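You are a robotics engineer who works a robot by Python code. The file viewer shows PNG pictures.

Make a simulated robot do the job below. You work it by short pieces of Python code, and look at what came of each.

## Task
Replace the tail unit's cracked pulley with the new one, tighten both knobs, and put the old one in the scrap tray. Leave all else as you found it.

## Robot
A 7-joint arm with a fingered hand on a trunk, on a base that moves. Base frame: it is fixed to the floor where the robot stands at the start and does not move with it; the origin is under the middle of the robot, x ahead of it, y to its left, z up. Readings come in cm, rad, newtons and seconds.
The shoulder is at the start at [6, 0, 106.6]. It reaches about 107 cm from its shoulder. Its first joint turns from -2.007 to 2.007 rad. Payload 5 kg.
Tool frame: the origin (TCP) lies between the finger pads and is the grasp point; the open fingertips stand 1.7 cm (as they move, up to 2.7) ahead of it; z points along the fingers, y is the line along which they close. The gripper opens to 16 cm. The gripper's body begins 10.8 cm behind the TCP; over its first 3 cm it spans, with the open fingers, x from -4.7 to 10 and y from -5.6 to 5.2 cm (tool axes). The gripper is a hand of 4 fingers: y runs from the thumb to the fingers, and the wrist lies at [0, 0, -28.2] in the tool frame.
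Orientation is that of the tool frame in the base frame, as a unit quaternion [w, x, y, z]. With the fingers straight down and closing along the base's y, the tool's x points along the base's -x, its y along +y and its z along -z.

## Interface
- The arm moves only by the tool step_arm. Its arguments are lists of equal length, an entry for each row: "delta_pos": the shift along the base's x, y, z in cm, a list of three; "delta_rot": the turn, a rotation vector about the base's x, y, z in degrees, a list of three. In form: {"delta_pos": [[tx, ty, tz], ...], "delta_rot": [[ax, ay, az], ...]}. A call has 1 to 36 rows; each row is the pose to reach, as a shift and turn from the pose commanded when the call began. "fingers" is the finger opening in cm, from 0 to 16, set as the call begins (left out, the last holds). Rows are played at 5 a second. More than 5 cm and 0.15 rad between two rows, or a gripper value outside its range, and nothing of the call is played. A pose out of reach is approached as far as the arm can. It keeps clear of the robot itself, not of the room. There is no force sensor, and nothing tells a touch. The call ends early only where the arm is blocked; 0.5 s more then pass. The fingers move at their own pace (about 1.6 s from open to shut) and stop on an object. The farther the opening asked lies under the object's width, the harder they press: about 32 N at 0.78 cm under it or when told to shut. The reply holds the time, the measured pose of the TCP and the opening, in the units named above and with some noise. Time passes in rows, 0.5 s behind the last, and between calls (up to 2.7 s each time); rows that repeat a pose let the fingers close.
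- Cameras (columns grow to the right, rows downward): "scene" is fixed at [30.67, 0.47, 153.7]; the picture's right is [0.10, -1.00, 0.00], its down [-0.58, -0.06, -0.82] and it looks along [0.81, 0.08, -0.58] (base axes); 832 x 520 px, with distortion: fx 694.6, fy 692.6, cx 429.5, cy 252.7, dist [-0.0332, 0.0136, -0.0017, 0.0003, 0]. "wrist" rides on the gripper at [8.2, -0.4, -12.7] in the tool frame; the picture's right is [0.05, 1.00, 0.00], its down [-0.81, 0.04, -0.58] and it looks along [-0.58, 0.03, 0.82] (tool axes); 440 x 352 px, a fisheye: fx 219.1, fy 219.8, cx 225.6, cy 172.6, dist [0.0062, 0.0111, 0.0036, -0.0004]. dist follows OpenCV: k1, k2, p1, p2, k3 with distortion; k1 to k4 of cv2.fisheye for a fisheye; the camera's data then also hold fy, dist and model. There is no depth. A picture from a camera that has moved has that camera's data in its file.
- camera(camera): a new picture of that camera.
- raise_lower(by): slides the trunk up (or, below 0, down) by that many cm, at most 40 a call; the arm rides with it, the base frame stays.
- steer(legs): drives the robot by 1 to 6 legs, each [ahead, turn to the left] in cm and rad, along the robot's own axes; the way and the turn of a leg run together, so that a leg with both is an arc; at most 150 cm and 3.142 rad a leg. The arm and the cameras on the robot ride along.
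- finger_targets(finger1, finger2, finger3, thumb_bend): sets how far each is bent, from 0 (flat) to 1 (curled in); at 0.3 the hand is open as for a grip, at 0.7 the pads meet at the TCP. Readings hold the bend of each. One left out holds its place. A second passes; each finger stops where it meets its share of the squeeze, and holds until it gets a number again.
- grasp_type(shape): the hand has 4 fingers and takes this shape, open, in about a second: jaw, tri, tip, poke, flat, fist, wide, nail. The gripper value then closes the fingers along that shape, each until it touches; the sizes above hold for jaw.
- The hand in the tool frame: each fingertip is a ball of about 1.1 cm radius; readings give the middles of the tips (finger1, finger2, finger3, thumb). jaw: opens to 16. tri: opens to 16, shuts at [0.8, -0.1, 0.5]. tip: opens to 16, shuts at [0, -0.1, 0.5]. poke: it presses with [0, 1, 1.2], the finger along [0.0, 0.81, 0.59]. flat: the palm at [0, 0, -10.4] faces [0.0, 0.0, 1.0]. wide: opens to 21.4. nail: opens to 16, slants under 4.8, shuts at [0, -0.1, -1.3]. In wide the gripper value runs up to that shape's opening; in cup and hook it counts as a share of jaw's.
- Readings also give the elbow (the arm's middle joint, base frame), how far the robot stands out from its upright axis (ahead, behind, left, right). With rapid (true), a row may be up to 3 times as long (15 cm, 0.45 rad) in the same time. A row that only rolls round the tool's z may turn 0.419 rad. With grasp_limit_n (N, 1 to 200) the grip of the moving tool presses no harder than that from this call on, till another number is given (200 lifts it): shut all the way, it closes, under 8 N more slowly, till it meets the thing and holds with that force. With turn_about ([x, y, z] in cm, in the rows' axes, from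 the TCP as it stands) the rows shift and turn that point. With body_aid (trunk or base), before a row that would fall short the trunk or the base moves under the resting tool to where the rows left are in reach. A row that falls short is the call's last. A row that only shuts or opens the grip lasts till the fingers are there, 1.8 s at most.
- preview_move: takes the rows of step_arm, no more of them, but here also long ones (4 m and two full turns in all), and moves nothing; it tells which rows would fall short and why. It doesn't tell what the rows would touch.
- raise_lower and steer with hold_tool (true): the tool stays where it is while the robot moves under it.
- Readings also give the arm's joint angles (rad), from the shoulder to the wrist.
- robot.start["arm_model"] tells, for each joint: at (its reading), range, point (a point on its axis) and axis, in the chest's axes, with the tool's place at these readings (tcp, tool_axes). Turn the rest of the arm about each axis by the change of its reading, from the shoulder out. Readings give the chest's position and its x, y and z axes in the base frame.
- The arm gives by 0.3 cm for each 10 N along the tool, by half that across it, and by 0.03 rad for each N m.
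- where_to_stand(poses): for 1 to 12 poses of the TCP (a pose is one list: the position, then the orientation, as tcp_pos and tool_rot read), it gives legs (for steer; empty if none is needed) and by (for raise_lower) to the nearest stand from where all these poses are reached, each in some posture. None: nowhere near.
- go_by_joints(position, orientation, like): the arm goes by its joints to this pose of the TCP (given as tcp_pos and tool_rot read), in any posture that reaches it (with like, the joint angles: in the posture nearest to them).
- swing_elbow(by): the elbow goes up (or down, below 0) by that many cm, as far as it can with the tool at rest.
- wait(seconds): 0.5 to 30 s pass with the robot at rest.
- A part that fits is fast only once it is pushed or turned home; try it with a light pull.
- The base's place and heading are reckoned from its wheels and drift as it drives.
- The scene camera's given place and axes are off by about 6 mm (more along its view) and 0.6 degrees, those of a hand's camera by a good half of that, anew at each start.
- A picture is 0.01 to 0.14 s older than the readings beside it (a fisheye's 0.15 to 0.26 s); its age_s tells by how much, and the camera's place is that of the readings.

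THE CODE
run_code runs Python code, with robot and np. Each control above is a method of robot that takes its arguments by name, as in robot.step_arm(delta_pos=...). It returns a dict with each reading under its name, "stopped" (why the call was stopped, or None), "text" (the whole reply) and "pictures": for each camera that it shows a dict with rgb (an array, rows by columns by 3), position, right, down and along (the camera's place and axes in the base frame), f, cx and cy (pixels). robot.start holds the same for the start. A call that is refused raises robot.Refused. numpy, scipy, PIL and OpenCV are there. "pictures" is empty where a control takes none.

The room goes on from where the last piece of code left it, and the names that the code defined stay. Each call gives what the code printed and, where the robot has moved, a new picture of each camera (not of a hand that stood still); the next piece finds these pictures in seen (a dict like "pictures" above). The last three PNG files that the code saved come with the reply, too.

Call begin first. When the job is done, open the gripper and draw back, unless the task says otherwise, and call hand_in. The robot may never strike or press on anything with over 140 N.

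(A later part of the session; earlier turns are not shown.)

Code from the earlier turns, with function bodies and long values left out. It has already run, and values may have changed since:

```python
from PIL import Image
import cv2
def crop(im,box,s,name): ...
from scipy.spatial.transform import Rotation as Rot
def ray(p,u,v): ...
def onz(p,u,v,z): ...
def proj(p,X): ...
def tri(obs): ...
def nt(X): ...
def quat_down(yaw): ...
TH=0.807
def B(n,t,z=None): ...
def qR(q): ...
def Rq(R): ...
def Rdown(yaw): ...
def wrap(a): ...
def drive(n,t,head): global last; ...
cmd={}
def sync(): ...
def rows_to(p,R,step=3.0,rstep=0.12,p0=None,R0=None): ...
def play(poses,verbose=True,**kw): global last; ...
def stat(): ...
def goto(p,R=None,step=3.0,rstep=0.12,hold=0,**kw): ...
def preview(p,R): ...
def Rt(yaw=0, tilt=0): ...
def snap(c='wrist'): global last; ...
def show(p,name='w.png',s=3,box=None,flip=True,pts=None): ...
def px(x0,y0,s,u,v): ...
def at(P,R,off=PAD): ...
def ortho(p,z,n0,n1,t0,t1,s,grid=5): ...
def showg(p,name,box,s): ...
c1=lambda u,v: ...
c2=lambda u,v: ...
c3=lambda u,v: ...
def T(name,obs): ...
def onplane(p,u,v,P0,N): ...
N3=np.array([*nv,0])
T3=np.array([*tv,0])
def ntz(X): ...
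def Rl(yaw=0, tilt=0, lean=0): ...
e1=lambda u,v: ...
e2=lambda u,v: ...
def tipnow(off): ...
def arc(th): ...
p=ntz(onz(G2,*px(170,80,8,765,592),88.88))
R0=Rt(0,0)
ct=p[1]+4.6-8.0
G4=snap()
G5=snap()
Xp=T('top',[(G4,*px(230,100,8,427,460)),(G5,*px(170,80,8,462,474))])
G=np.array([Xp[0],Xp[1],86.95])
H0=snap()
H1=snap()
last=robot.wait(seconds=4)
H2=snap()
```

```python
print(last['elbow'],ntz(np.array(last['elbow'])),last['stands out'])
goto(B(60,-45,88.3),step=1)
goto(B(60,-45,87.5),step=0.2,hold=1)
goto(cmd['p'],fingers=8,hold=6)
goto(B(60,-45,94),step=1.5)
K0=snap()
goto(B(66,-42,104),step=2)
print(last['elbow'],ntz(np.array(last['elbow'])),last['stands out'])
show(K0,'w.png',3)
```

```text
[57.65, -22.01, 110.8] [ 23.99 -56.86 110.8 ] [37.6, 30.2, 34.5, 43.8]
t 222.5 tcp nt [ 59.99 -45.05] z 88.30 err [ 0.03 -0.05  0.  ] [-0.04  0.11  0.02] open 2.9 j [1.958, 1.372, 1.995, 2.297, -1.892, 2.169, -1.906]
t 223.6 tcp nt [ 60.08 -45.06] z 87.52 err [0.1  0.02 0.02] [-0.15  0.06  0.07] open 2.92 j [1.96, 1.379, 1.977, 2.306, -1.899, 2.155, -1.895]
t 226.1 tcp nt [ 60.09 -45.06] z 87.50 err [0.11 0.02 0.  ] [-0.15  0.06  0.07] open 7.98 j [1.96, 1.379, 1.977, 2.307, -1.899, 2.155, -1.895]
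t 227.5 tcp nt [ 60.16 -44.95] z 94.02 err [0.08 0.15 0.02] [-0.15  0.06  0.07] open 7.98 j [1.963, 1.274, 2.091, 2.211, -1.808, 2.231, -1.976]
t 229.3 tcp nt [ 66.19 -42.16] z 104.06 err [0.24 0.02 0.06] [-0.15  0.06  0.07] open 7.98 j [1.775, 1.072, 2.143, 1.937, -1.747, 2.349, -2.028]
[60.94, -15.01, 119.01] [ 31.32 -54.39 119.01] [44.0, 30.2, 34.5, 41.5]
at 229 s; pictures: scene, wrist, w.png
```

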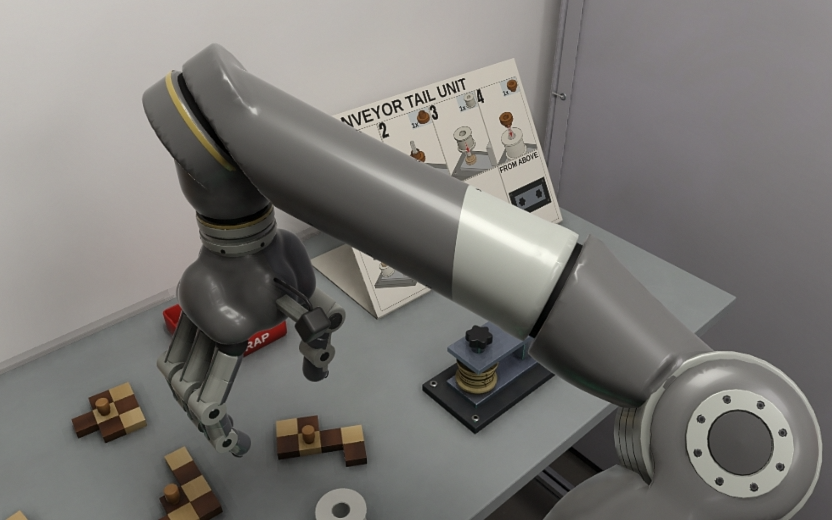

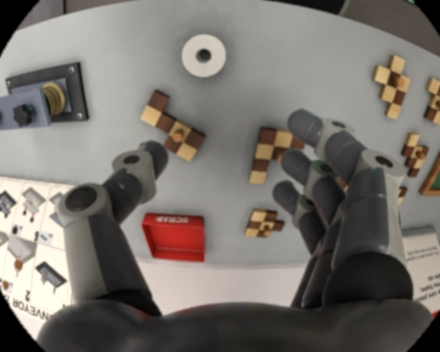

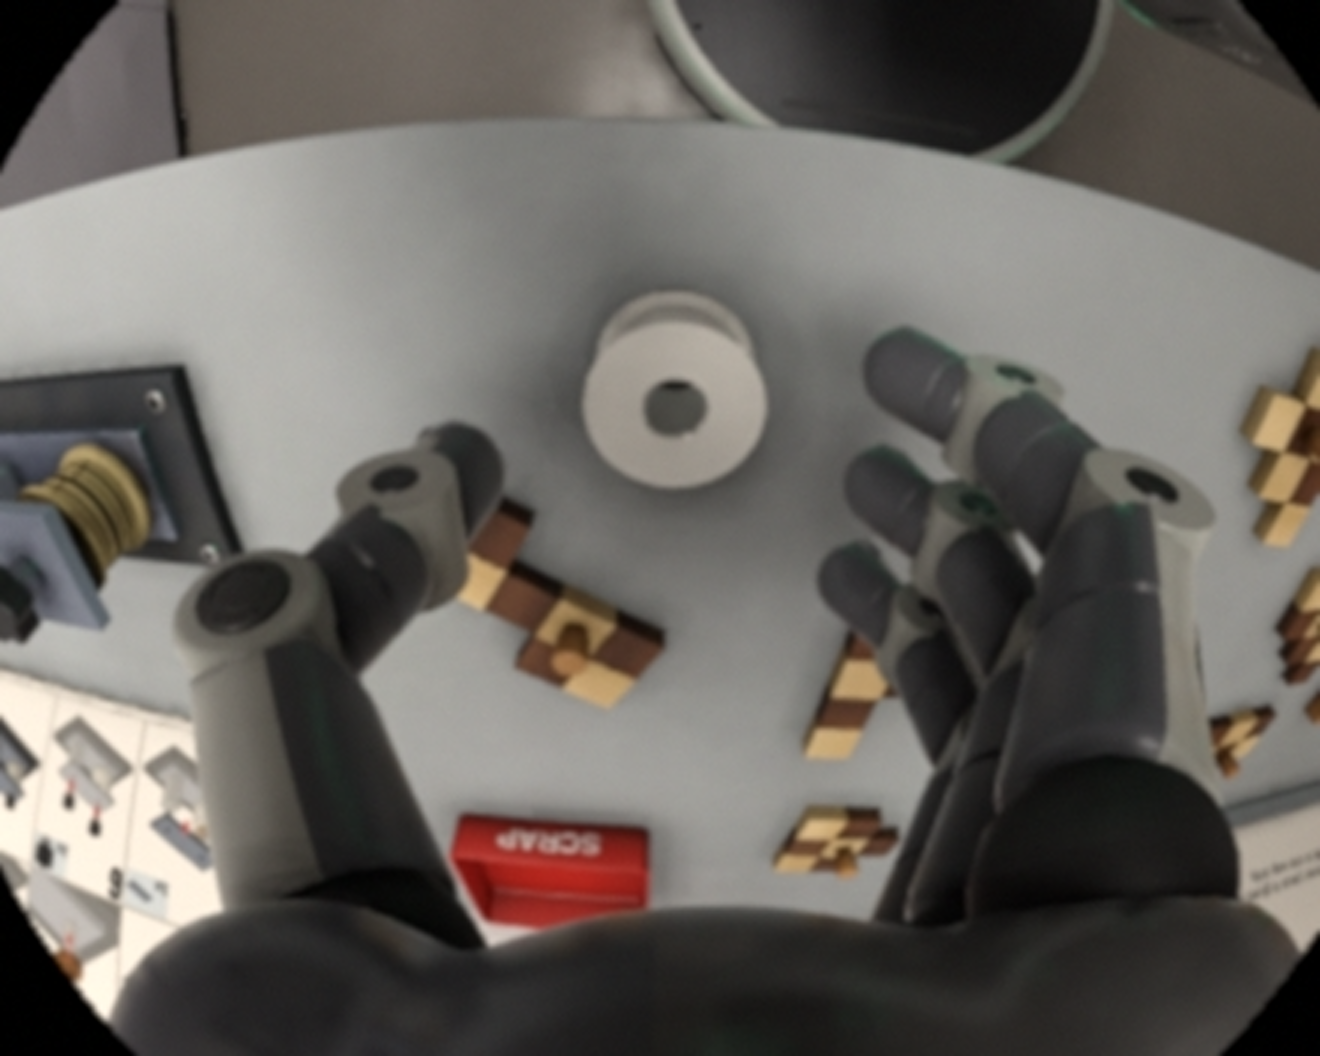

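```python
goto(B(76,-32,108),step=3)
last=robot.steer(legs=[[-16,0]]);sync()
last=robot.swing_elbow(by=30);sync();print(last['text'])
```

```text
t 230.7 tcp nt [ 76.1  -32.07] z 108.05 err [0.12 0.03 0.05] [-0.39  0.33  0.02] open 7.98 j [1.375, 0.937, 2.025, 1.709, -1.723, 2.349, -1.852]
t: 234.6
tcp_pos: [64.68, 20.95, 107.91]
tool_rot: [-0.001, -0.392, 0.92, -0.002]
opening: 7.97
shape: jaw
bend: [0.5, 0.5, 0.5, 0.5]
fingertips: [[3.02, 4.97, 0.57], [-0.08, 5.04, 0.65], [-3.0, 5.03, 0.65], [0.01, -5.25, 0.36]]
joint angles: [1.761, 0.201, 1.682, 1.709, -0.745, 1.759, -2.164]
elbow: [35.24, -5.35, 136.87]
out of reach, approached as far as the arm can: row 1
trunk travel left (down, up): [-59.7, 39.3]
robot x, y, heading: [23.89, -5.94, 0.808]
stands out: [54.4, 30.2, 34.5, 34.5]
chest position: [23.78, -6.06, 98.67]
chest axes: [[0.69, 0.7239, -0.0001], [-0.7239, 0.69, -0.0006], [-0.0004, 0.0005, 1.0]]
at 235 s; pictures: scene, wrist
```

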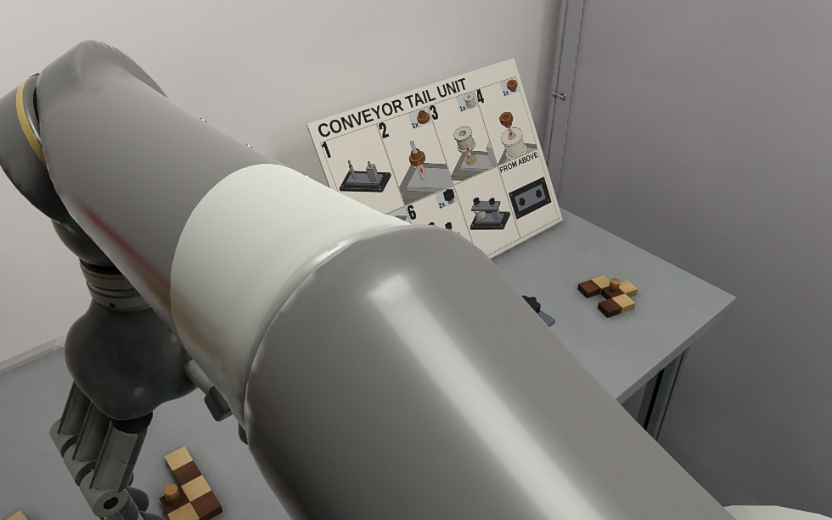

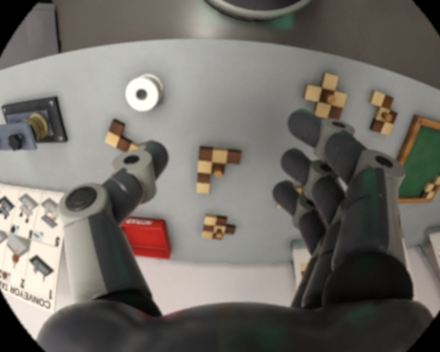

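```python
try:
    last=robot.go_by_joints(position=B(62,-24,108).tolist(),orientation=Rq(Rt(0,0)),like=[0.1,0.15,0,1.7,0,1.45,-1.9]);sync();stat()
except robot.Refused as e: print(e)
last=robot.steer(legs=[[0,1.571],[-41,0],[0,-1.571]]);sync()
print(last['stopped'],nt(np.array(last['robot x, y, heading'])),last['robot x, y, heading']);stat()
```

```text
t 241.0 tcp nt [ 62.1 -24. ] z 107.95 err [0. 0. 0.] [0. 0. 0.] open 7.97 j [0.033, 0.012, -0.028, 1.689, -0.529, 1.728, -2.161]
None [  9.99 -62.62] [52.13, -36.11, 0.795]
t 251.0 tcp nt [ 59.9  -66.11] z 107.86 err [0. 0. 0.] [0. 0. 0.] open 7.97 j [0.035, 0.014, -0.03, 1.689, -0.527, 1.73, -2.164]
at 251 s; pictures: scene, wrist
```

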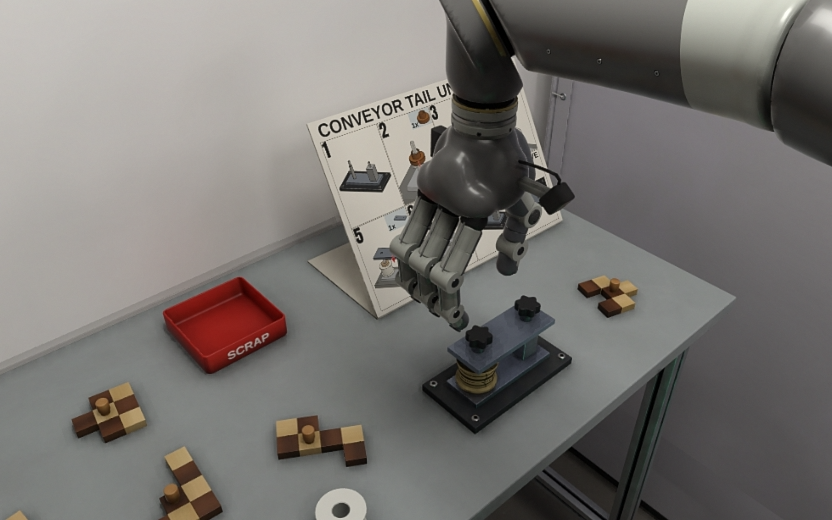

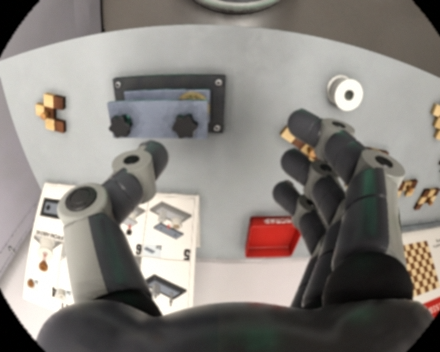

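```python
def snapx(c='wrist'):
    r=robot.camera(camera=c); p=dict(r['pictures'][c]); 
    src=r if 'tcp_pos' in r else last
    p['tcp']=np.array(src['tcp_pos'],float);p['R']=qR(src['tool_rot']);p['cp']=cmd['p'].copy();p['cR']=cmd['R']
    return p
def yaw_of(R):
    v=R.apply([-1,0,0]); return np.degrees(wrap(np.arctan2(v[1],v[0])-TH))
cmd['yaw']=0.
def turn(p,yaw,tilt=0,ystep=12,step=3,hold=1,**kw):
    # go to p while rolling to an unwrapped yaw (deg)
    y0=cmd['yaw'];p0=cmd['p'].copy();p=np.array(p,float)
    dR=(Rt(y0,0).inv()*cmd['R']).as_rotvec(); dR1=(Rt(0,0).inv()*Rt(0,tilt)).as_rotvec()
    n=int(max(1,np.ceil(abs(yaw-y0)/ystep),np.ceil(np.linalg.norm(p-p0)/step),np.ceil(np.linalg.norm(dR1-dR)/0.06)))
    ps=[(p0+(p-p0)*k/n,Rt(y0+(yaw-y0)*k/n,0)*Rot.from_rotvec(dR+(dR1-dR)*k/n)) for k in range(1,n+1)]
    ok=True
    # keep each call under 170 deg
    m=max(1,int(160/max(abs(yaw-y0)/n,1e-6))); m=min(m,34)
    ps+=[ps[-1]]*hold
    v=kw.pop('verbose',True)
    for i in range(0,len(ps),m):
        ok=play(ps[i:i+m],verbose=False,**kw)
        if not ok: break
    cmd['yaw']=yaw if ok else y0+np.degrees(wrap(np.radians(yaw_of(cmd['R'])-y0)))
    if v: stat()
    return ok
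V=[]
turn(B(64,-74,103),0,ystep=8,fingers=16,hold=2);V.append(snapx())
print(robot.camera(camera='wrist').keys())
for (n,t,z,yw,tl) in [(60,-72,101,0,15),(66,-70,102,-45,0),(66.5,-70,101,-90,10),(66.5,-74,103,-135,0),(69,-74,101,-180,10),(66.5,-76,102,-225,0),(66.5,-78,101,-270,10)]:
    turn(B(n,t,z),yw,tl,ystep=7,hold=2);V.append(snapx())
def grid(ims,cols,s,name):
    ims=list(ims)
    while len(ims)%cols: ims.append(np.zeros_like(ims[0]))
    g=np.vstack([np.hstack(ims[i:i+cols]) for i in range(0,len(ims),cols)])
    Image.fromarray(cv2.resize(g,None,fx=s,fy=s,interpolation=cv2.INTER_CUBIC)).save(name)
grid([v['rgb'][30:290,90:360] for v in V[:4]],2,2.5,'v1.png');grid([v['rgb'][30:290,90:360] for v in V[4:]],2,2.5,'v2.png')
```

```text
t 252.3 tcp nt [ 64.02 -74.  ] z 103.11 err [0.01 0.02 0.11] [-0.03  0.36 -0.23] open 15.83 j [0.129, 0.162, -0.101, 1.635, -0.459, 1.609, -2.292]
dict_keys(['stopped', 'text', 'taken', 'pictures'])
t 253.9 tcp nt [ 60.04 -72.04] z 101.10 err [0.05 0.   0.1 ] [-0.02 -0.23 -0.32] open 15.84 j [0.124, -0.119, -0.098, 2.028, -0.257, 1.143, -2.136]
t 255.7 tcp nt [ 65.98 -69.99] z 102.14 err [-0.03 -0.01  0.14] [-0.12  0.23 -0.09] open 15.84 j [0.087, 0.197, -0.051, 1.614, -0.461, 1.592, -1.407]
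t 257.7 tcp nt [ 66.66 -70.03] z 101.17 err [0.13 0.09 0.17] [0.24 0.14 0.06] open 15.84 j [-0.054, 0.202, -0.103, 1.646, -0.604, 1.531, -0.461]
t 260.0 tcp nt [ 66.49 -74.04] z 103.04 err [ 0.02 -0.03  0.04] [ 0.08  0.24 -0.1 ] open 15.84 j [0.023, 0.229, -0.222, 1.557, -0.433, 1.63, 0.037]
t 261.8 tcp nt [ 68.94 -74.02] z 101.12 err [-0.03 -0.06  0.12] [ 0.07 -0.11 -0.  ] open 15.84 j [-0.049, 0.438, -0.326, 1.339, -0.511, 1.883, 0.688]
t 263.7 tcp nt [ 66.58 -76.03] z 102.07 err [0.08 0.03 0.07] [ 0.12 -0.46  0.02] open 15.84 j [-0.15, 0.258, -0.476, 1.567, -0.354, 1.597, 1.531]
t 265.6 tcp nt [ 66.59 -77.93] z 100.98 err [ 0.01  0.11 -0.02] [-0.19 -0.27 -0.21] open 15.84 j [-0.103, 0.342, -0.602, 1.522, -0.178, 1.712, 2.065]
at 266 s; pictures: scene, wrist, v1.png, v2.png
```

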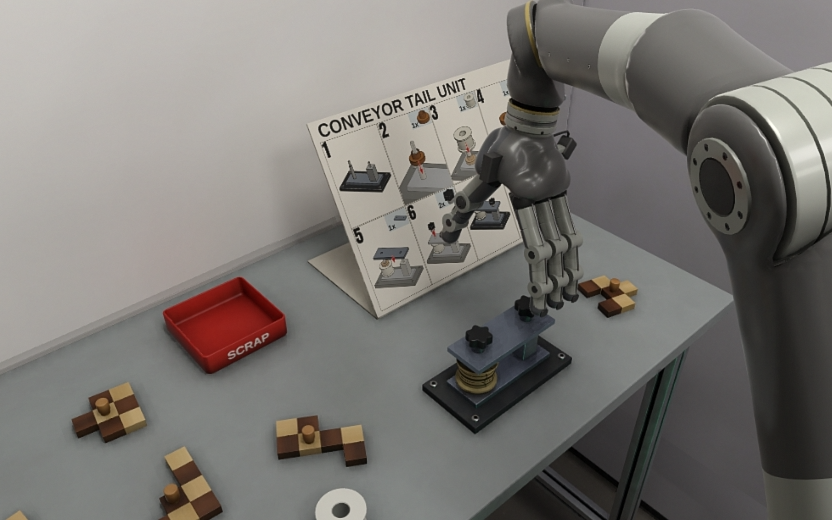

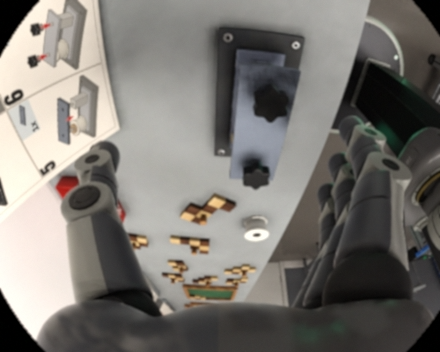

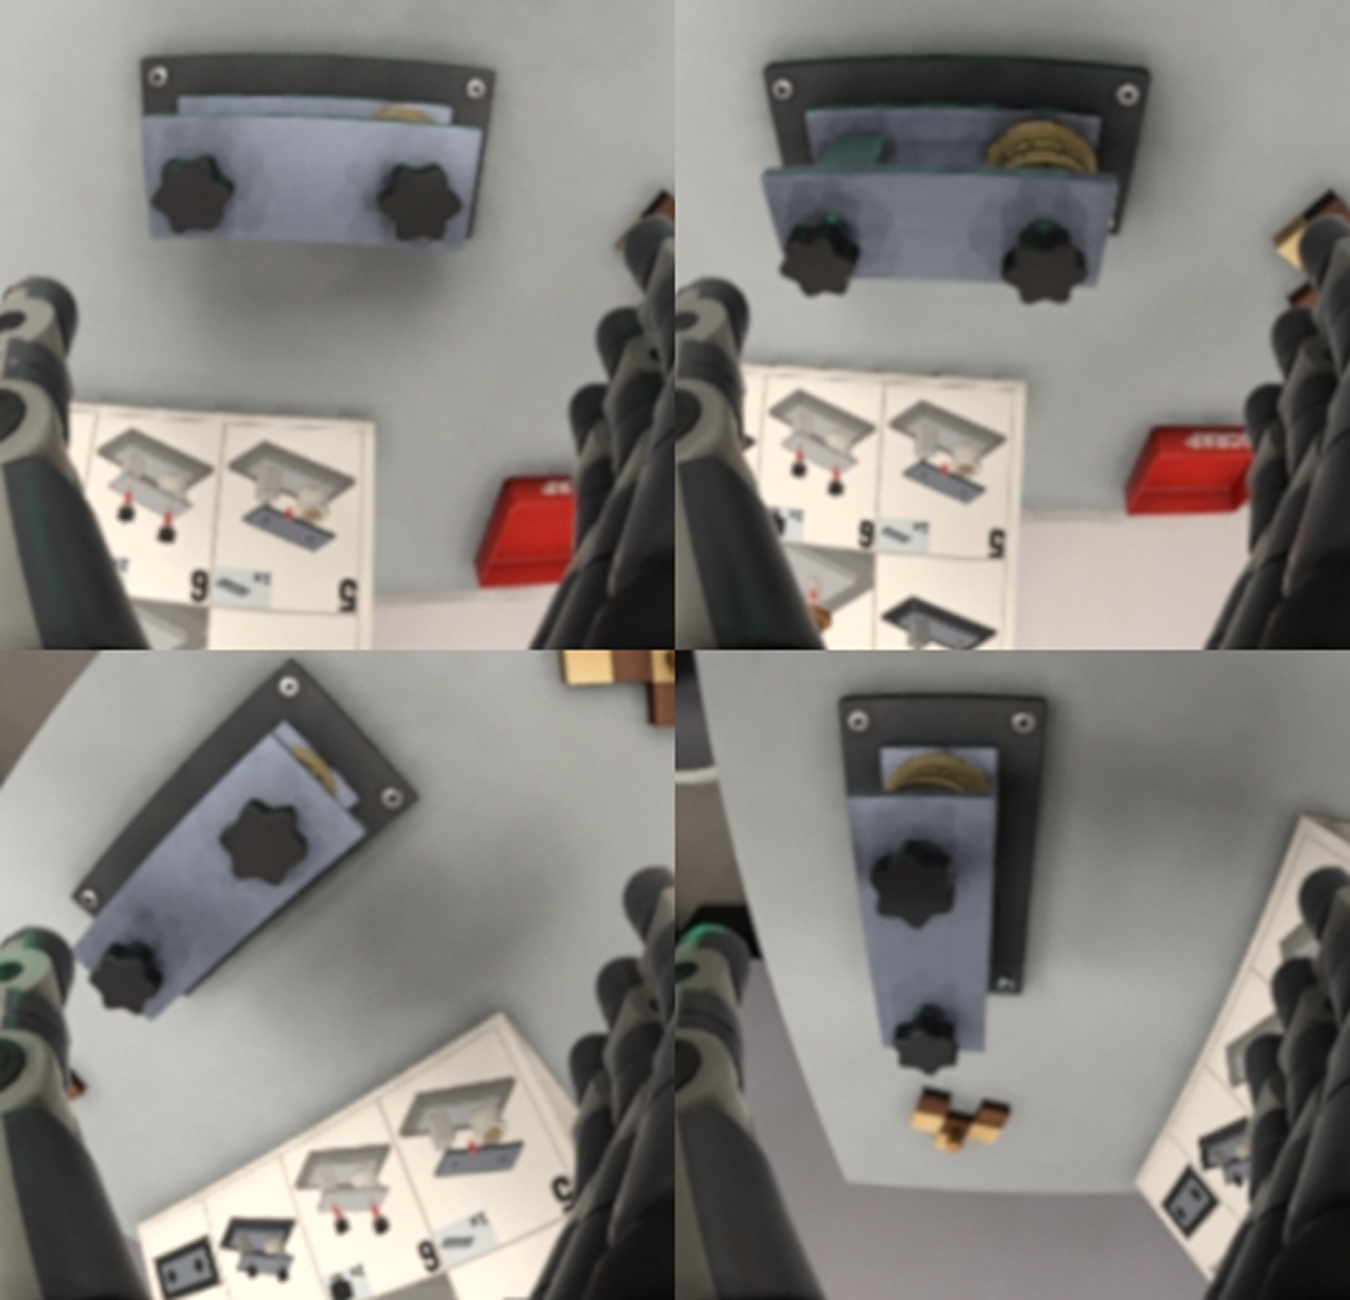

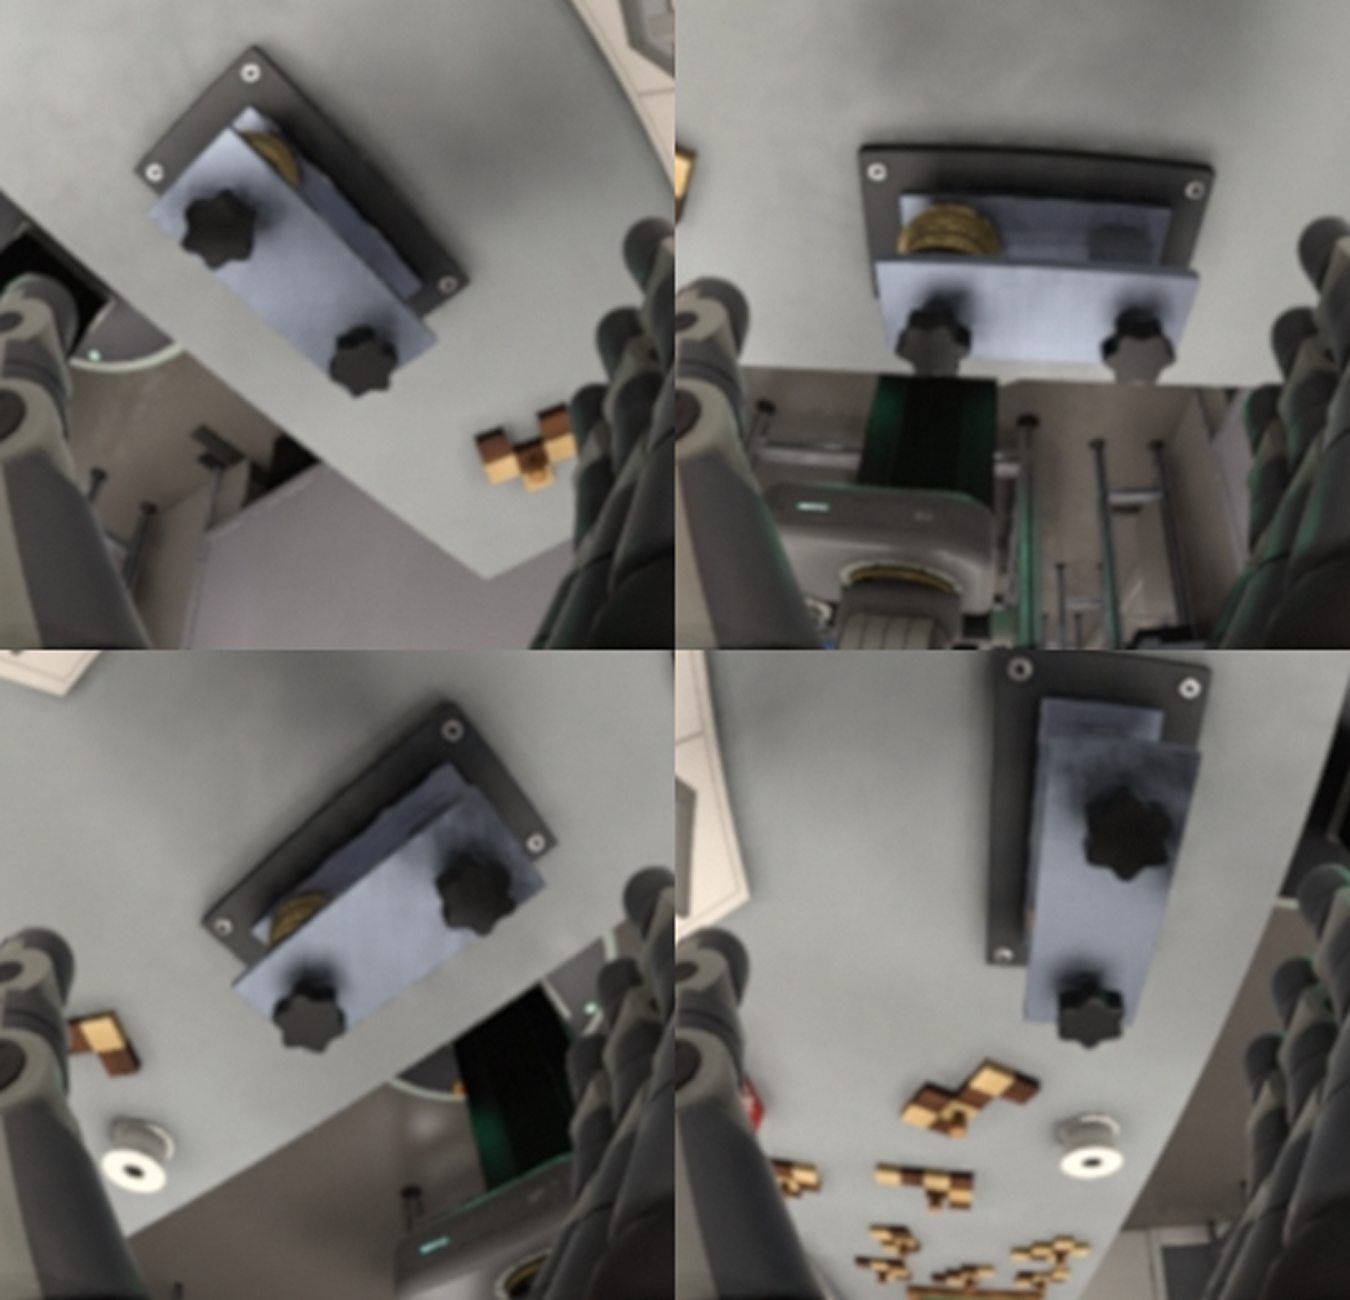

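```python
from scipy.optimize import least_squares
raw={0:dict(SFR=(157,76),SFL=(476,88),PFR=(143,118),PFL=(480,128),PBR=(151,237),PBL=(464,249)),
1:dict(SFR=(782,89),SFL=(1128,94),PFR=(764,178),PFL=(1118,184),PBL=(1099,287)),
2:dict(SFL=(289,685),SBL=(392,797),SFR=(89,898),PFL=(274,733),PBL=(366,832),PFR=(73,955),PBR=(150,1020)),
3:dict(SFL=(857,721),SBL=(1023,721),SBR=(1005,985),PFL=(848,797),PBL=(996,797),PBR=(985,1051),PFR=(884,1046)),
4:dict(SBL=(250,72),SFL=(154,172),SBR=(448,284),PBL=(232,128),PFL=(150,213),PBR=(438,342)),
5:dict(SBL=(877,172),SBR=(1194,190),PBL=(877,265),PBR=(1198,278)),
6:dict(SBR=(452,729),SFR=(535,843),SBL=(223,926),PBL=(233,988),PFR=(546,884)),
7:dict(SBR=(1020,668),SFR=(1189,688),SBL=(1004,954),PBR=(1040,738),PFR=(1200,752),PBL=(1024,1020),PFL=(1133,1025))}
OBS=[(i,k,px(90,30,2.5,u%675,v%650)) for i,d in raw.items() for k,(u,v) in d.items()]
names=sorted({k for _,k,_ in OBS})
def corr(p,c,ext=None):
    M=np.stack([p['right'],p['down'],p['along']],1)
    U,_,Vt=np.linalg.svd(M);M=U@Vt
    q=dict(p);q['position']=np.array(p['position'])+M@c[:3]
    M2=M@Rot.from_rotvec(c[3:6]).as_matrix()
    if ext is not None:
        q['position']=q['position']+ext[:3]; M2=Rot.from_rotvec(ext[3:]).as_matrix()@M2
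    q['right'],q['down'],q['along']=M2.T
    return q
X0={k:tri([(V[i],*uv) for i,kk,uv in OBS if kk==k])[0] for k in names}
def res(x,free=True):
    c=x[:6];Xs=dict(zip(names,x[6:6+3*len(names)].reshape(-1,3)));ex=x[6+3*len(names):].reshape(-1,6)
    Q=[corr(v,c,e) for v,e in zip(V,ex)]
    r=[(proj(Q[i],Xs[k])[0]-uv)/0.5 for i,k,uv in OBS]
    return np.concatenate(r+[c[:3]/0.35,c[3:]/0.007,(ex[:,:3]/0.06).ravel(),(ex[:,3:]/0.003).ravel()])
x0=np.concatenate([np.zeros(6)]+[X0[k] for k in names]+[np.zeros(6*len(V))])
print('rms0',np.sqrt(np.mean(res(x0)[:2*len(OBS)]**2))*0.5)
s=least_squares(res,x0,loss='soft_l1');print('rms',np.sqrt(np.mean(s.fun[:2*len(OBS)]**2))*0.5)
CAL=s.x[:6];print(CAL[:3],np.degrees(CAL[3:]))
cov=np.linalg.inv(s.jac.T@s.jac);print('sd',np.sqrt(np.diag(cov))[:3],np.degrees(np.sqrt(np.diag(cov))[3:6]),np.sqrt(np.diag(cov))[6:12])
PTS=dict(zip(names,s.x[6:6+3*len(names)].reshape(-1,3)))
for k in names: print(k,ntz(PTS[k]),ntz(X0[k]))
ex=s.x[6+3*len(names):].reshape(-1,6);print(np.hstack([ex[:,:3],np.degrees(ex[:,3:])]))
for v in V:
    print(v['R'].inv().apply(v['position']-v['tcp']),v['R'].inv().apply(v['along'])*100)
```

```text
rms0 0.7912476839373622
rms 0.5807894865155652
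[-0.15  0.07  0.03] [0.19 0.32 0.33]
sd [0.14 0.2  0.32] [0.25 0.35 0.42] [0.08 0.08 0.3  0.12 0.12 0.3 ]
PBL [ 65.64 -68.21  93.09] [ 65.62 -68.21  93.12]
PBR [ 65.55 -82.49  93.14] [ 65.59 -82.55  93.18]
PFL [ 60.08 -68.19  93.06] [ 60.04 -68.21  93.03]
PFR [ 60.03 -82.49  93.05] [ 60.05 -82.52  93.11]
SBL [ 66.76 -66.95  86.35] [ 66.75 -66.94  86.52]
SBR [ 66.65 -83.84  86.37] [ 66.67 -83.77  86.44]
SFL [ 58.91 -66.91  86.55] [ 58.87 -66.96  86.45]
SFR [ 58.81 -83.73  86.53] [ 58.83 -83.76  86.63]
[[-0.    0.06 -0.02  0.1   0.07  0.07]
 [ 0.01 -0.01  0.04  0.04 -0.08 -0.05]
 [-0.02  0.01  0.    0.05  0.06  0.05]
 [ 0.02 -0.04 -0.01 -0.03 -0.05  0.03]
 [-0.02  0.    0.04 -0.05  0.07  0.08]
 [-0.    0.03 -0.01  0.06 -0.04 -0.14]
 [ 0.   -0.01 -0.01 -0.06 -0.02 -0.01]
 [ 0.01 -0.04 -0.01 -0.06 -0.09 -0.08]]
[  8.18  -0.53 -12.79] [-57.79   2.96  81.55]
[  8.14  -0.47 -12.7 ] [-57.51   3.01  81.75]
[  8.06  -0.48 -12.86] [-57.71   3.02  81.61]
[  8.15  -0.46 -12.81] [-57.63   2.89  81.67]
[  8.18  -0.42 -12.74] [-57.71   3.24  81.61]
[  8.31  -0.22 -12.85] [-57.53   2.8   81.75]
[  8.22  -0.46 -12.86] [-57.83   2.85  81.53]
[  8.18  -0.37 -12.89] [-57.7    3.11  81.62]
at 266 s; pictures: none, as the robot has not moved
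```

```python
def C(p): return corr(p,CAL)
def orth(p,z,n,t,h,s=40,marks=True):
    im=ortho(p,z,n-h,n+h,t-h,t+h,s,grid=0).copy()
    if marks:
        c=int(h*s)
        for k in range(-int(h),int(h)+1):
            cv2.circle(im,(c+k*s,c),1,(255,0,0),-1);cv2.circle(im,(c,c+k*s),1,(255,0,0),-1)
    return im
def gam(im,g=0.6): return (255*(im/255.)**g).astype(np.uint8)
VC=[corr(v,CAL,e) for v,e in zip(V,ex)]
grid([gam(orth(v,95.8,62.85,-70.95,3,50)) for v in VC],4,1,'k1.png')
grid([gam(orth(v,95.8,62.8,-79.8,3,50)) for v in VC],4,1,'k2.png')
```

```text
at 266 s; pictures: k1.png, k2.png
```

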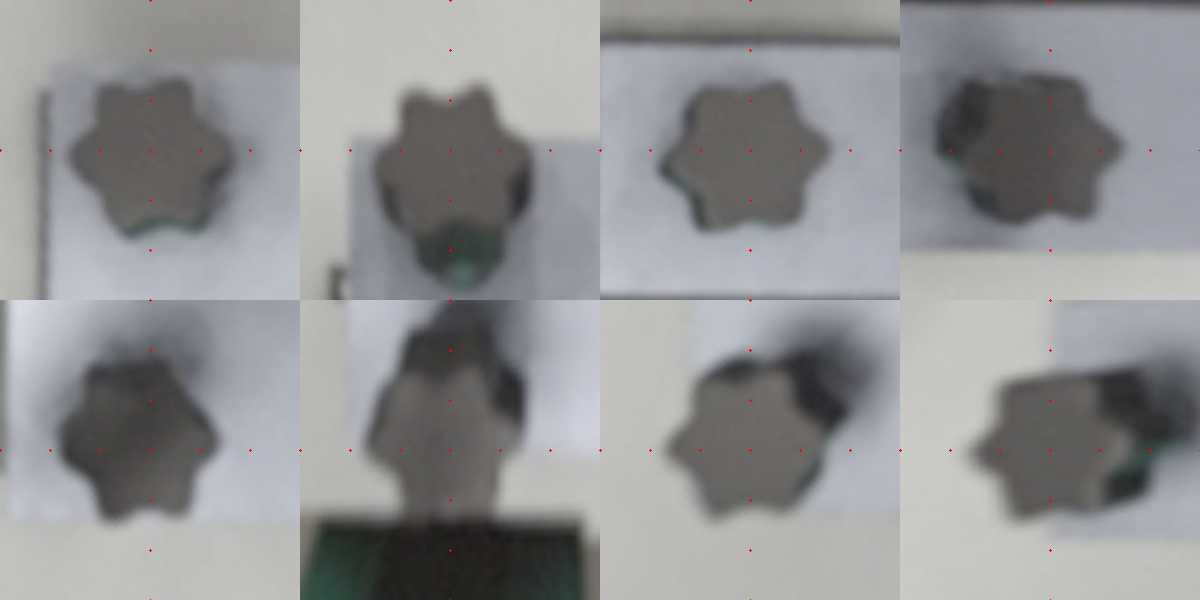

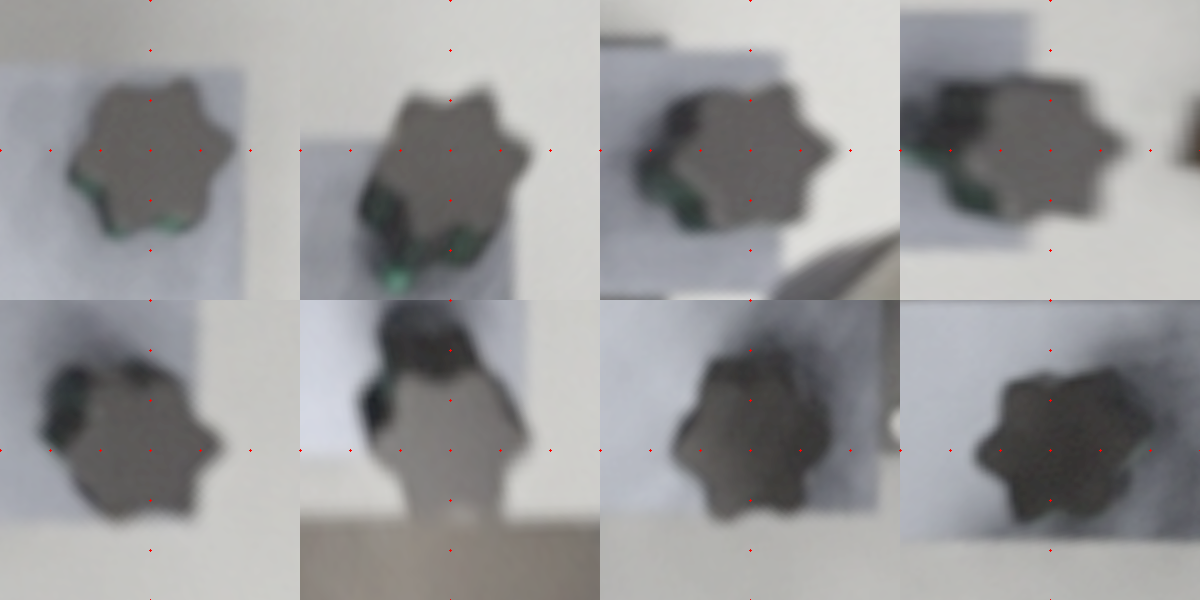

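```python
K1=B(62.85,-70.95,95.65);K2=B(62.8,-79.8,95.65)
PAD=np.array([0,-0.05,0.55])
def pose_k(K,z,yaw):
    R=Rt(yaw,0); return at([K[0],K[1],z],R),R
def scrop(p=None,box=(440,280,570,400)):
    p=p or snap('scene'); return p['rgb'][box[1]:box[3],box[0]:box[2]]
turn(pose_k(K1,99,-266.5)[0],-266.5,0,fingers=5.5,hold=5)
Va=snapx()
turn(pose_k(K1,95.1,-266.5)[0],-266.5,0,step=0.8,hold=2)
Vb=snapx();print(last['fingertips'])
grid([gam(orth(C(v),95.65,62.85,-70.95,4,60)) for v in (Va,Vb)],2,1,'k1.png')
grid([scrop()],1,6,'s.png')
```

```text
t 267.7 tcp nt [ 62.74 -71.03] z 99.66 err [ 0.01 -0.1   0.11] [ 0.22 -0.08 -0.09] open 6.04 j [-0.36, 0.148, -0.574, 1.77, -0.34, 1.477, 2.405]
t 269.4 tcp nt [ 62.88 -71.09] z 95.82 err [ 0.15 -0.04  0.17] [ 0.22 -0.08 -0.09] open 5.54 j [-0.351, 0.18, -0.569, 1.836, -0.278, 1.36, 2.429]
[[2.96, 3.84, 0.61], [-0.05, 3.8, 0.69], [-2.99, 3.81, 0.65], [0.06, -4.11, 0.41]]
at 269 s; pictures: scene, wrist, k1.png, s.png
```

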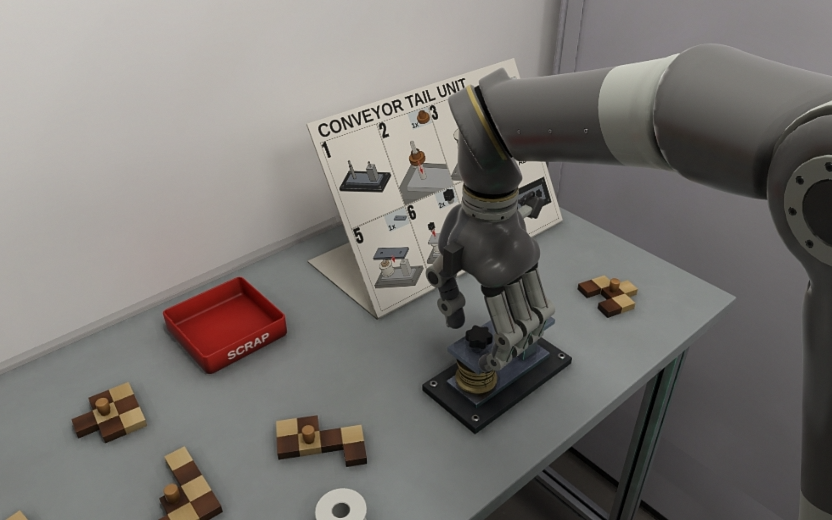

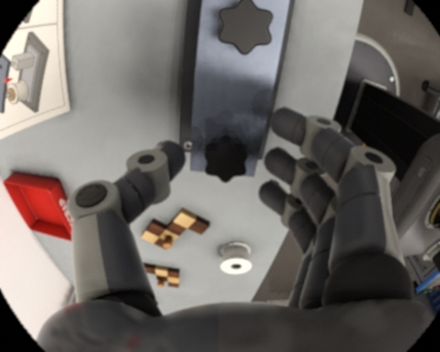

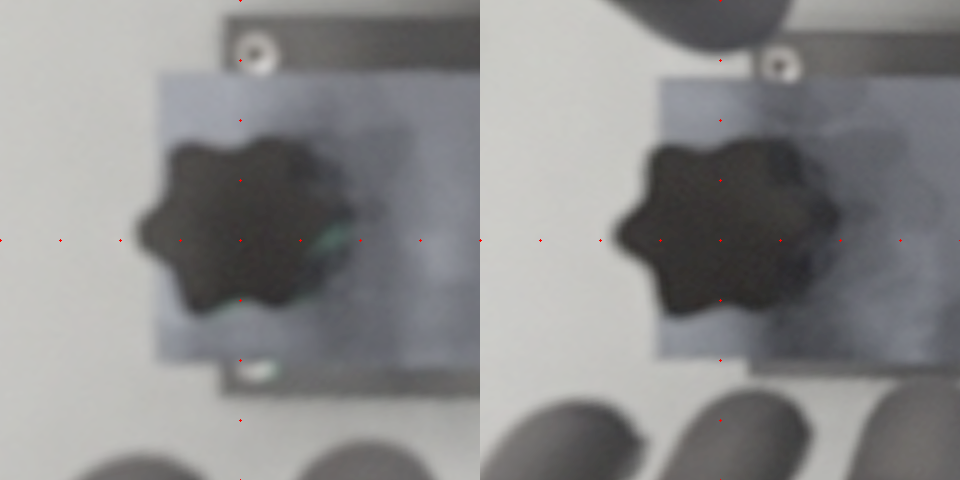

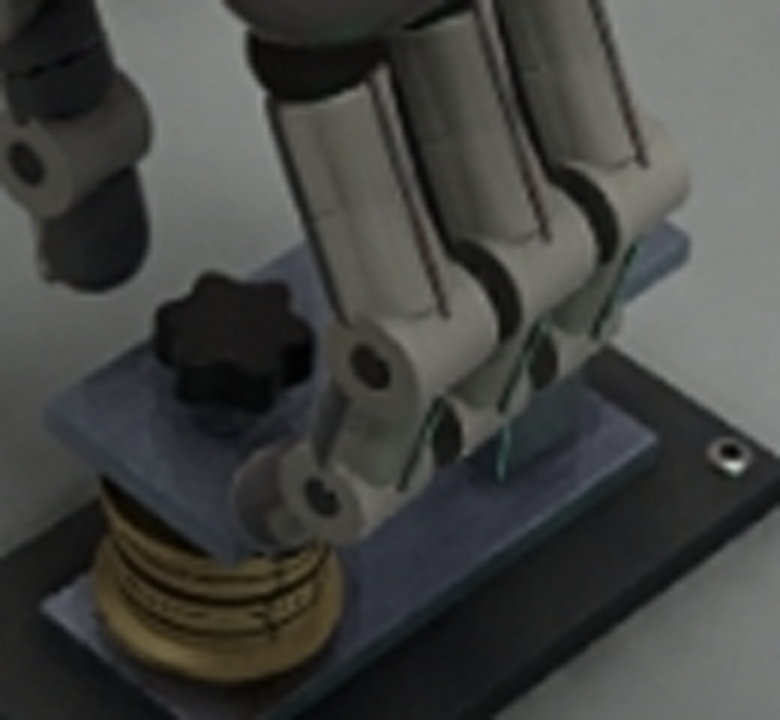

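```python
from scipy.ndimage import map_coordinates,gaussian_filter1d,gaussian_filter
def gray(p): return p['rgb'].astype(float).mean(2)
def samp(p,Xs,g=None):
    g=gray(p) if g is None else g
    uv=proj(p,Xs.reshape(-1,3))
    return map_coordinates(g,[uv[:,1],uv[:,0]],order=3,mode='nearest').reshape(Xs.shape[:-1])
def starfit(p,c0,span=95,r0=None,dbg=False,phi0=None):
    c=np.array(c0,float);g=gray(p)
    for it in range(3):
        d=c-p['position'];a0=np.arctan2(d@T3,d@N3)
        ang=a0+np.radians(np.arange(-span,span+1,3.));rr=np.arange(0.7,2.3,0.02)
        U=np.cos(ang)[:,None]*N3+np.sin(ang)[:,None]*T3
        I=samp(p,c+U[:,None,:]*rr[None,:,None],g)
        D=gaussian_filter1d(I,2,axis=1,order=1);k=D.argmax(1);w=D.max(1)
        ok=(w>0.25*np.median(w))&(k>2)&(k<len(rr)-3)
        Pn=(rr[k]*np.cos(ang))[ok];Pt=(rr[k]*np.sin(ang))[ok]
        def f(x):
            r=np.hypot(Pn-x[0],Pt-x[1]);ph=np.arctan2(Pt-x[1],Pn-x[0])
            return r-((x[3] if r0 is None else r0)+x[4]*np.cos(6*(ph-x[2]))+x[5]*np.cos(12*(ph-x[2])))
        best=min((least_squares(lambda x:np.r_[f(x),(x[4]-0.16)*2,x[5]*2,(x[3]-1.43)*0.01],[0,0,q,1.43,0.16,0],loss='soft_l1',f_scale=0.04) for q in np.radians([0,15,30,45])),key=lambda s:s.cost)
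        x=best.x;c=c+x[0]*N3+x[1]*T3
    # valley yaw: hand yaw (mod 60) whose closing axis lies in valleys
    lobe=np.degrees(x[2])%60
    return c,lobe,x[3],x[4],np.median(np.abs(best.fun))
for v in (Va,Vb):
    c,*o=starfit(C(v),K1);print(ntz(c),np.round(o,2))
for i,v in enumerate(V):
    for K in (K1,K2):
        c,*o=starfit(C(v),K);print(i,ntz(c),np.round(o,2),end=' | ')
    print()
```

```text
[ 63.11 -70.81  95.65] [35.93  1.46  0.17  0.01]
[ 63.05 -70.84  95.65] [34.79  1.5   0.17  0.02]
0 [ 62.81 -70.99  95.65] [35.63  1.49  0.17  0.02] | 0 [ 62.77 -80.02  95.65] [35.51  1.49  0.17  0.02] | 
1 [ 62.74 -70.94  95.65] [35.36  1.41  0.18  0.01] | 1 [ 62.56 -79.83  95.65] [35.93  1.48  0.15  0.03] | 
2 [ 62.77 -71.    95.65] [34.5   1.51  0.17  0.01] | 2 [ 62.91 -79.57  95.65] [41.21  1.88  0.15  0.07] | 
3 [ 62.8  -70.83  95.65] [35.32  1.45  0.18  0.01] | 3 [ 62.76 -79.8   95.65] [34.99  1.45  0.16  0.02] | 
4 [ 62.9  -70.78  95.65] [35.25  1.44  0.18  0.02] | 4 [ 62.79 -79.71  95.65] [34.12  1.45  0.16  0.01] | 
5 [ 62.88 -70.86  95.65] [35.53  1.49  0.17  0.02] | 5 [ 62.79 -79.93  95.65] [35.08  1.49  0.15  0.02] | 
6 [ 62.91 -70.76  95.65] [34.77  1.47  0.17  0.02] | 6 [ 62.86 -79.81  95.65] [35.23  1.51  0.18  0.02] | 
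7 [ 62.85 -70.73  95.65] [34.78  1.48  0.16  0.02] | 7 [ 62.66 -80.13  95.65] [30.96  1.82  0.15  0.04] |
at 269 s; pictures: none, as the robot has not moved
```

```python
turn(pose_k(K1,97.8,-266.5)[0],-266.5,0,step=1)
VV=[]
for yw in (-266.5,-206.5,-146.5,-86.5,-26.5,23.5,-86.5,-176.5,-266.5):
    turn(pose_k(K1,97.8,yw)[0],yw,0,ystep=12,hold=2,verbose=False)
    v=snapx();VV.append(v);c,*o=starfit(C(v),K1,r0=1.43)
    q=C(v); loc=v['cR'].inv().apply(Rot.from_matrix(np.eye(3)).apply(c-v['tcp']))
    print(yw,ntz(c),np.round(o,2),'tcp err',ntz(v['tcp']-v['cp']),last['joint angles'])
```

```text
t 270.6 tcp nt [ 62.9  -70.96] z 98.35 err [0.07 0.06 0.  ] [ 0.07 -0.15  0.02] open 5.54 j [-0.356, 0.157, -0.569, 1.791, -0.323, 1.44, 2.414]
-266.5 [ 63.02 -70.87  95.65] [36.18  1.43  0.17  0.02] tcp err [ 0.09 -0.01 -0.01] [-0.356, 0.157, -0.569, 1.791, -0.323, 1.44, 2.414]
-206.5 [ 62.93 -70.86  95.65] [34.96  1.43  0.16  0.02] tcp err [ 0.19 -0.12  0.14] [-0.26, 0.152, -0.466, 1.787, -0.34, 1.442, 1.379]
-146.5 [ 62.87 -70.82  95.65] [34.96  1.43  0.18  0.02] tcp err [ 0.09 -0.08  0.13] [-0.171, 0.147, -0.367, 1.785, -0.356, 1.443, 0.349]
-86.5 [ 62.85 -70.86  95.65] [35.49  1.43  0.18  0.01] tcp err [ 0.09 -0.1   0.13] [-0.087, 0.143, -0.274, 1.784, -0.37, 1.443, -0.684]
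-26.5 [ 62.79 -70.91  95.65] [35.42  1.43  0.18  0.02] tcp err [-0.07 -0.03 -0.03] [-0.009, 0.145, -0.183, 1.782, -0.389, 1.449, -1.719]
23.5 [ 62.89 -70.91  95.65] [30.34  1.43  0.17  0.05] tcp err [-0.02 -0.1   0.1 ] [0.056, 0.141, -0.112, 1.784, -0.401, 1.447, -2.583]
-86.5 [ 62.82 -70.98  95.65] [35.75  1.43  0.18  0.02] tcp err [-0.07 -0.07  0.08] [-0.059, 0.147, -0.243, 1.78, -0.379, 1.452, -0.681]
-176.5 [ 62.82 -70.95  95.65] [35.09  1.43  0.18  0.02] tcp err [-0.05 -0.04  0.11] [-0.161, 0.147, -0.354, 1.785, -0.36, 1.443, 0.88]
-266.5 [ 63.01 -71.01  95.65] [36.02  1.43  0.17  0.01] tcp err [ 0.08 -0.09  0.01] [-0.351, 0.161, -0.564, 1.785, -0.33, 1.449, 2.416]
at 286 s; pictures: scene, wrist
```

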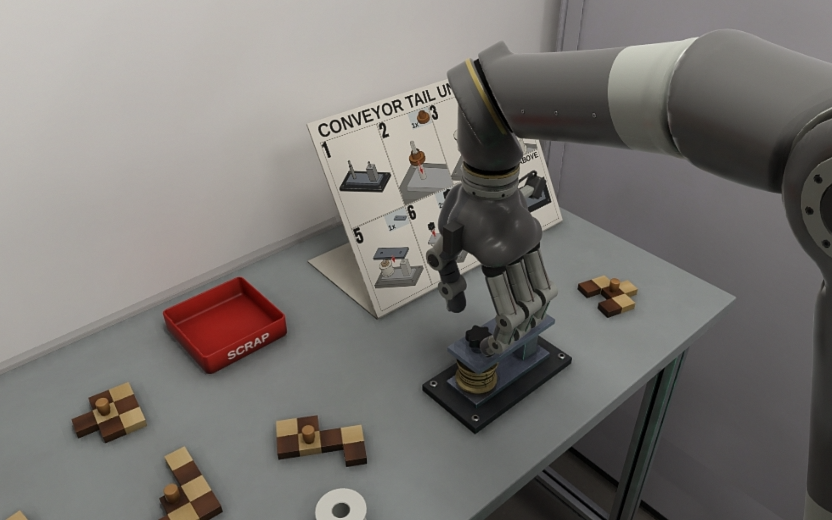

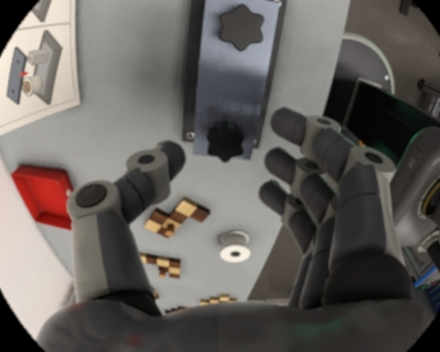

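```python
K1=B(62.89,-70.89,95.65);K2=B(62.8,-79.83,95.65)
y0=-264.7
turn(pose_k(K1,95.05,y0)[0],y0,0,step=0.8,hold=1,fingers=4.5)
goto(cmd['p'],fingers=0,grasp_limit_n=25,hold=4);print(last['fingertips'])
Ia=snapx();Sa=scrop()
turn(pose_k(K1,95.07,y0+60)[0],y0+60,0,ystep=5,hold=1);print(last['fingertips'])
Ib=snapx();Sb=scrop()
grid([i['rgb'][90:230,150:300] for i in (Ia,Ib)],2,4,'w.png');grid([Sa,Sb],2,5,'s.png')
for v in (Ia,Ib):
    c,*o=starfit(C(v),K1,span=50,r0=1.45);print(ntz(c),np.round(o,2))
```

```text
t 287.5 tcp nt [ 62.8  -70.98] z 95.65 err [ 0.03 -0.09  0.05] [-0.11  0.04  0.03] open 4.42 j [-0.34, 0.182, -0.559, 1.836, -0.279, 1.361, 2.4]
t 289.6 tcp nt [ 62.81 -70.97] z 95.67 err [ 0.03 -0.08  0.07] [-0.11  0.04  0.03] open 1.72 j [-0.34, 0.182, -0.559, 1.836, -0.279, 1.361, 2.4]
[[3.01, 0.67, 0.62], [0.02, 2.52, 0.72], [-3.03, 1.07, 0.63], [-0.02, -2.64, 0.41]]
t 292.4 tcp nt [ 63.01 -70.63] z 95.63 err [-0.12  0.31  0.01] [-0.2  -0.16 -0.11] open 1.36 j [-0.243, 0.176, -0.438, 1.831, -0.307, 1.36, 1.388]
[[2.95, -0.59, 0.17], [0.04, 2.61, 0.65], [-2.96, -0.19, 0.1], [0.0, -2.22, 0.31]]
[ 63.1  -70.88  95.65] [35.07  1.43  0.19  0.01]
[ 62.79 -70.79  95.65] [33.48  1.43  0.18  0.01]
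at 292 s; pictures: scene, wrist, w.png, s.png
```

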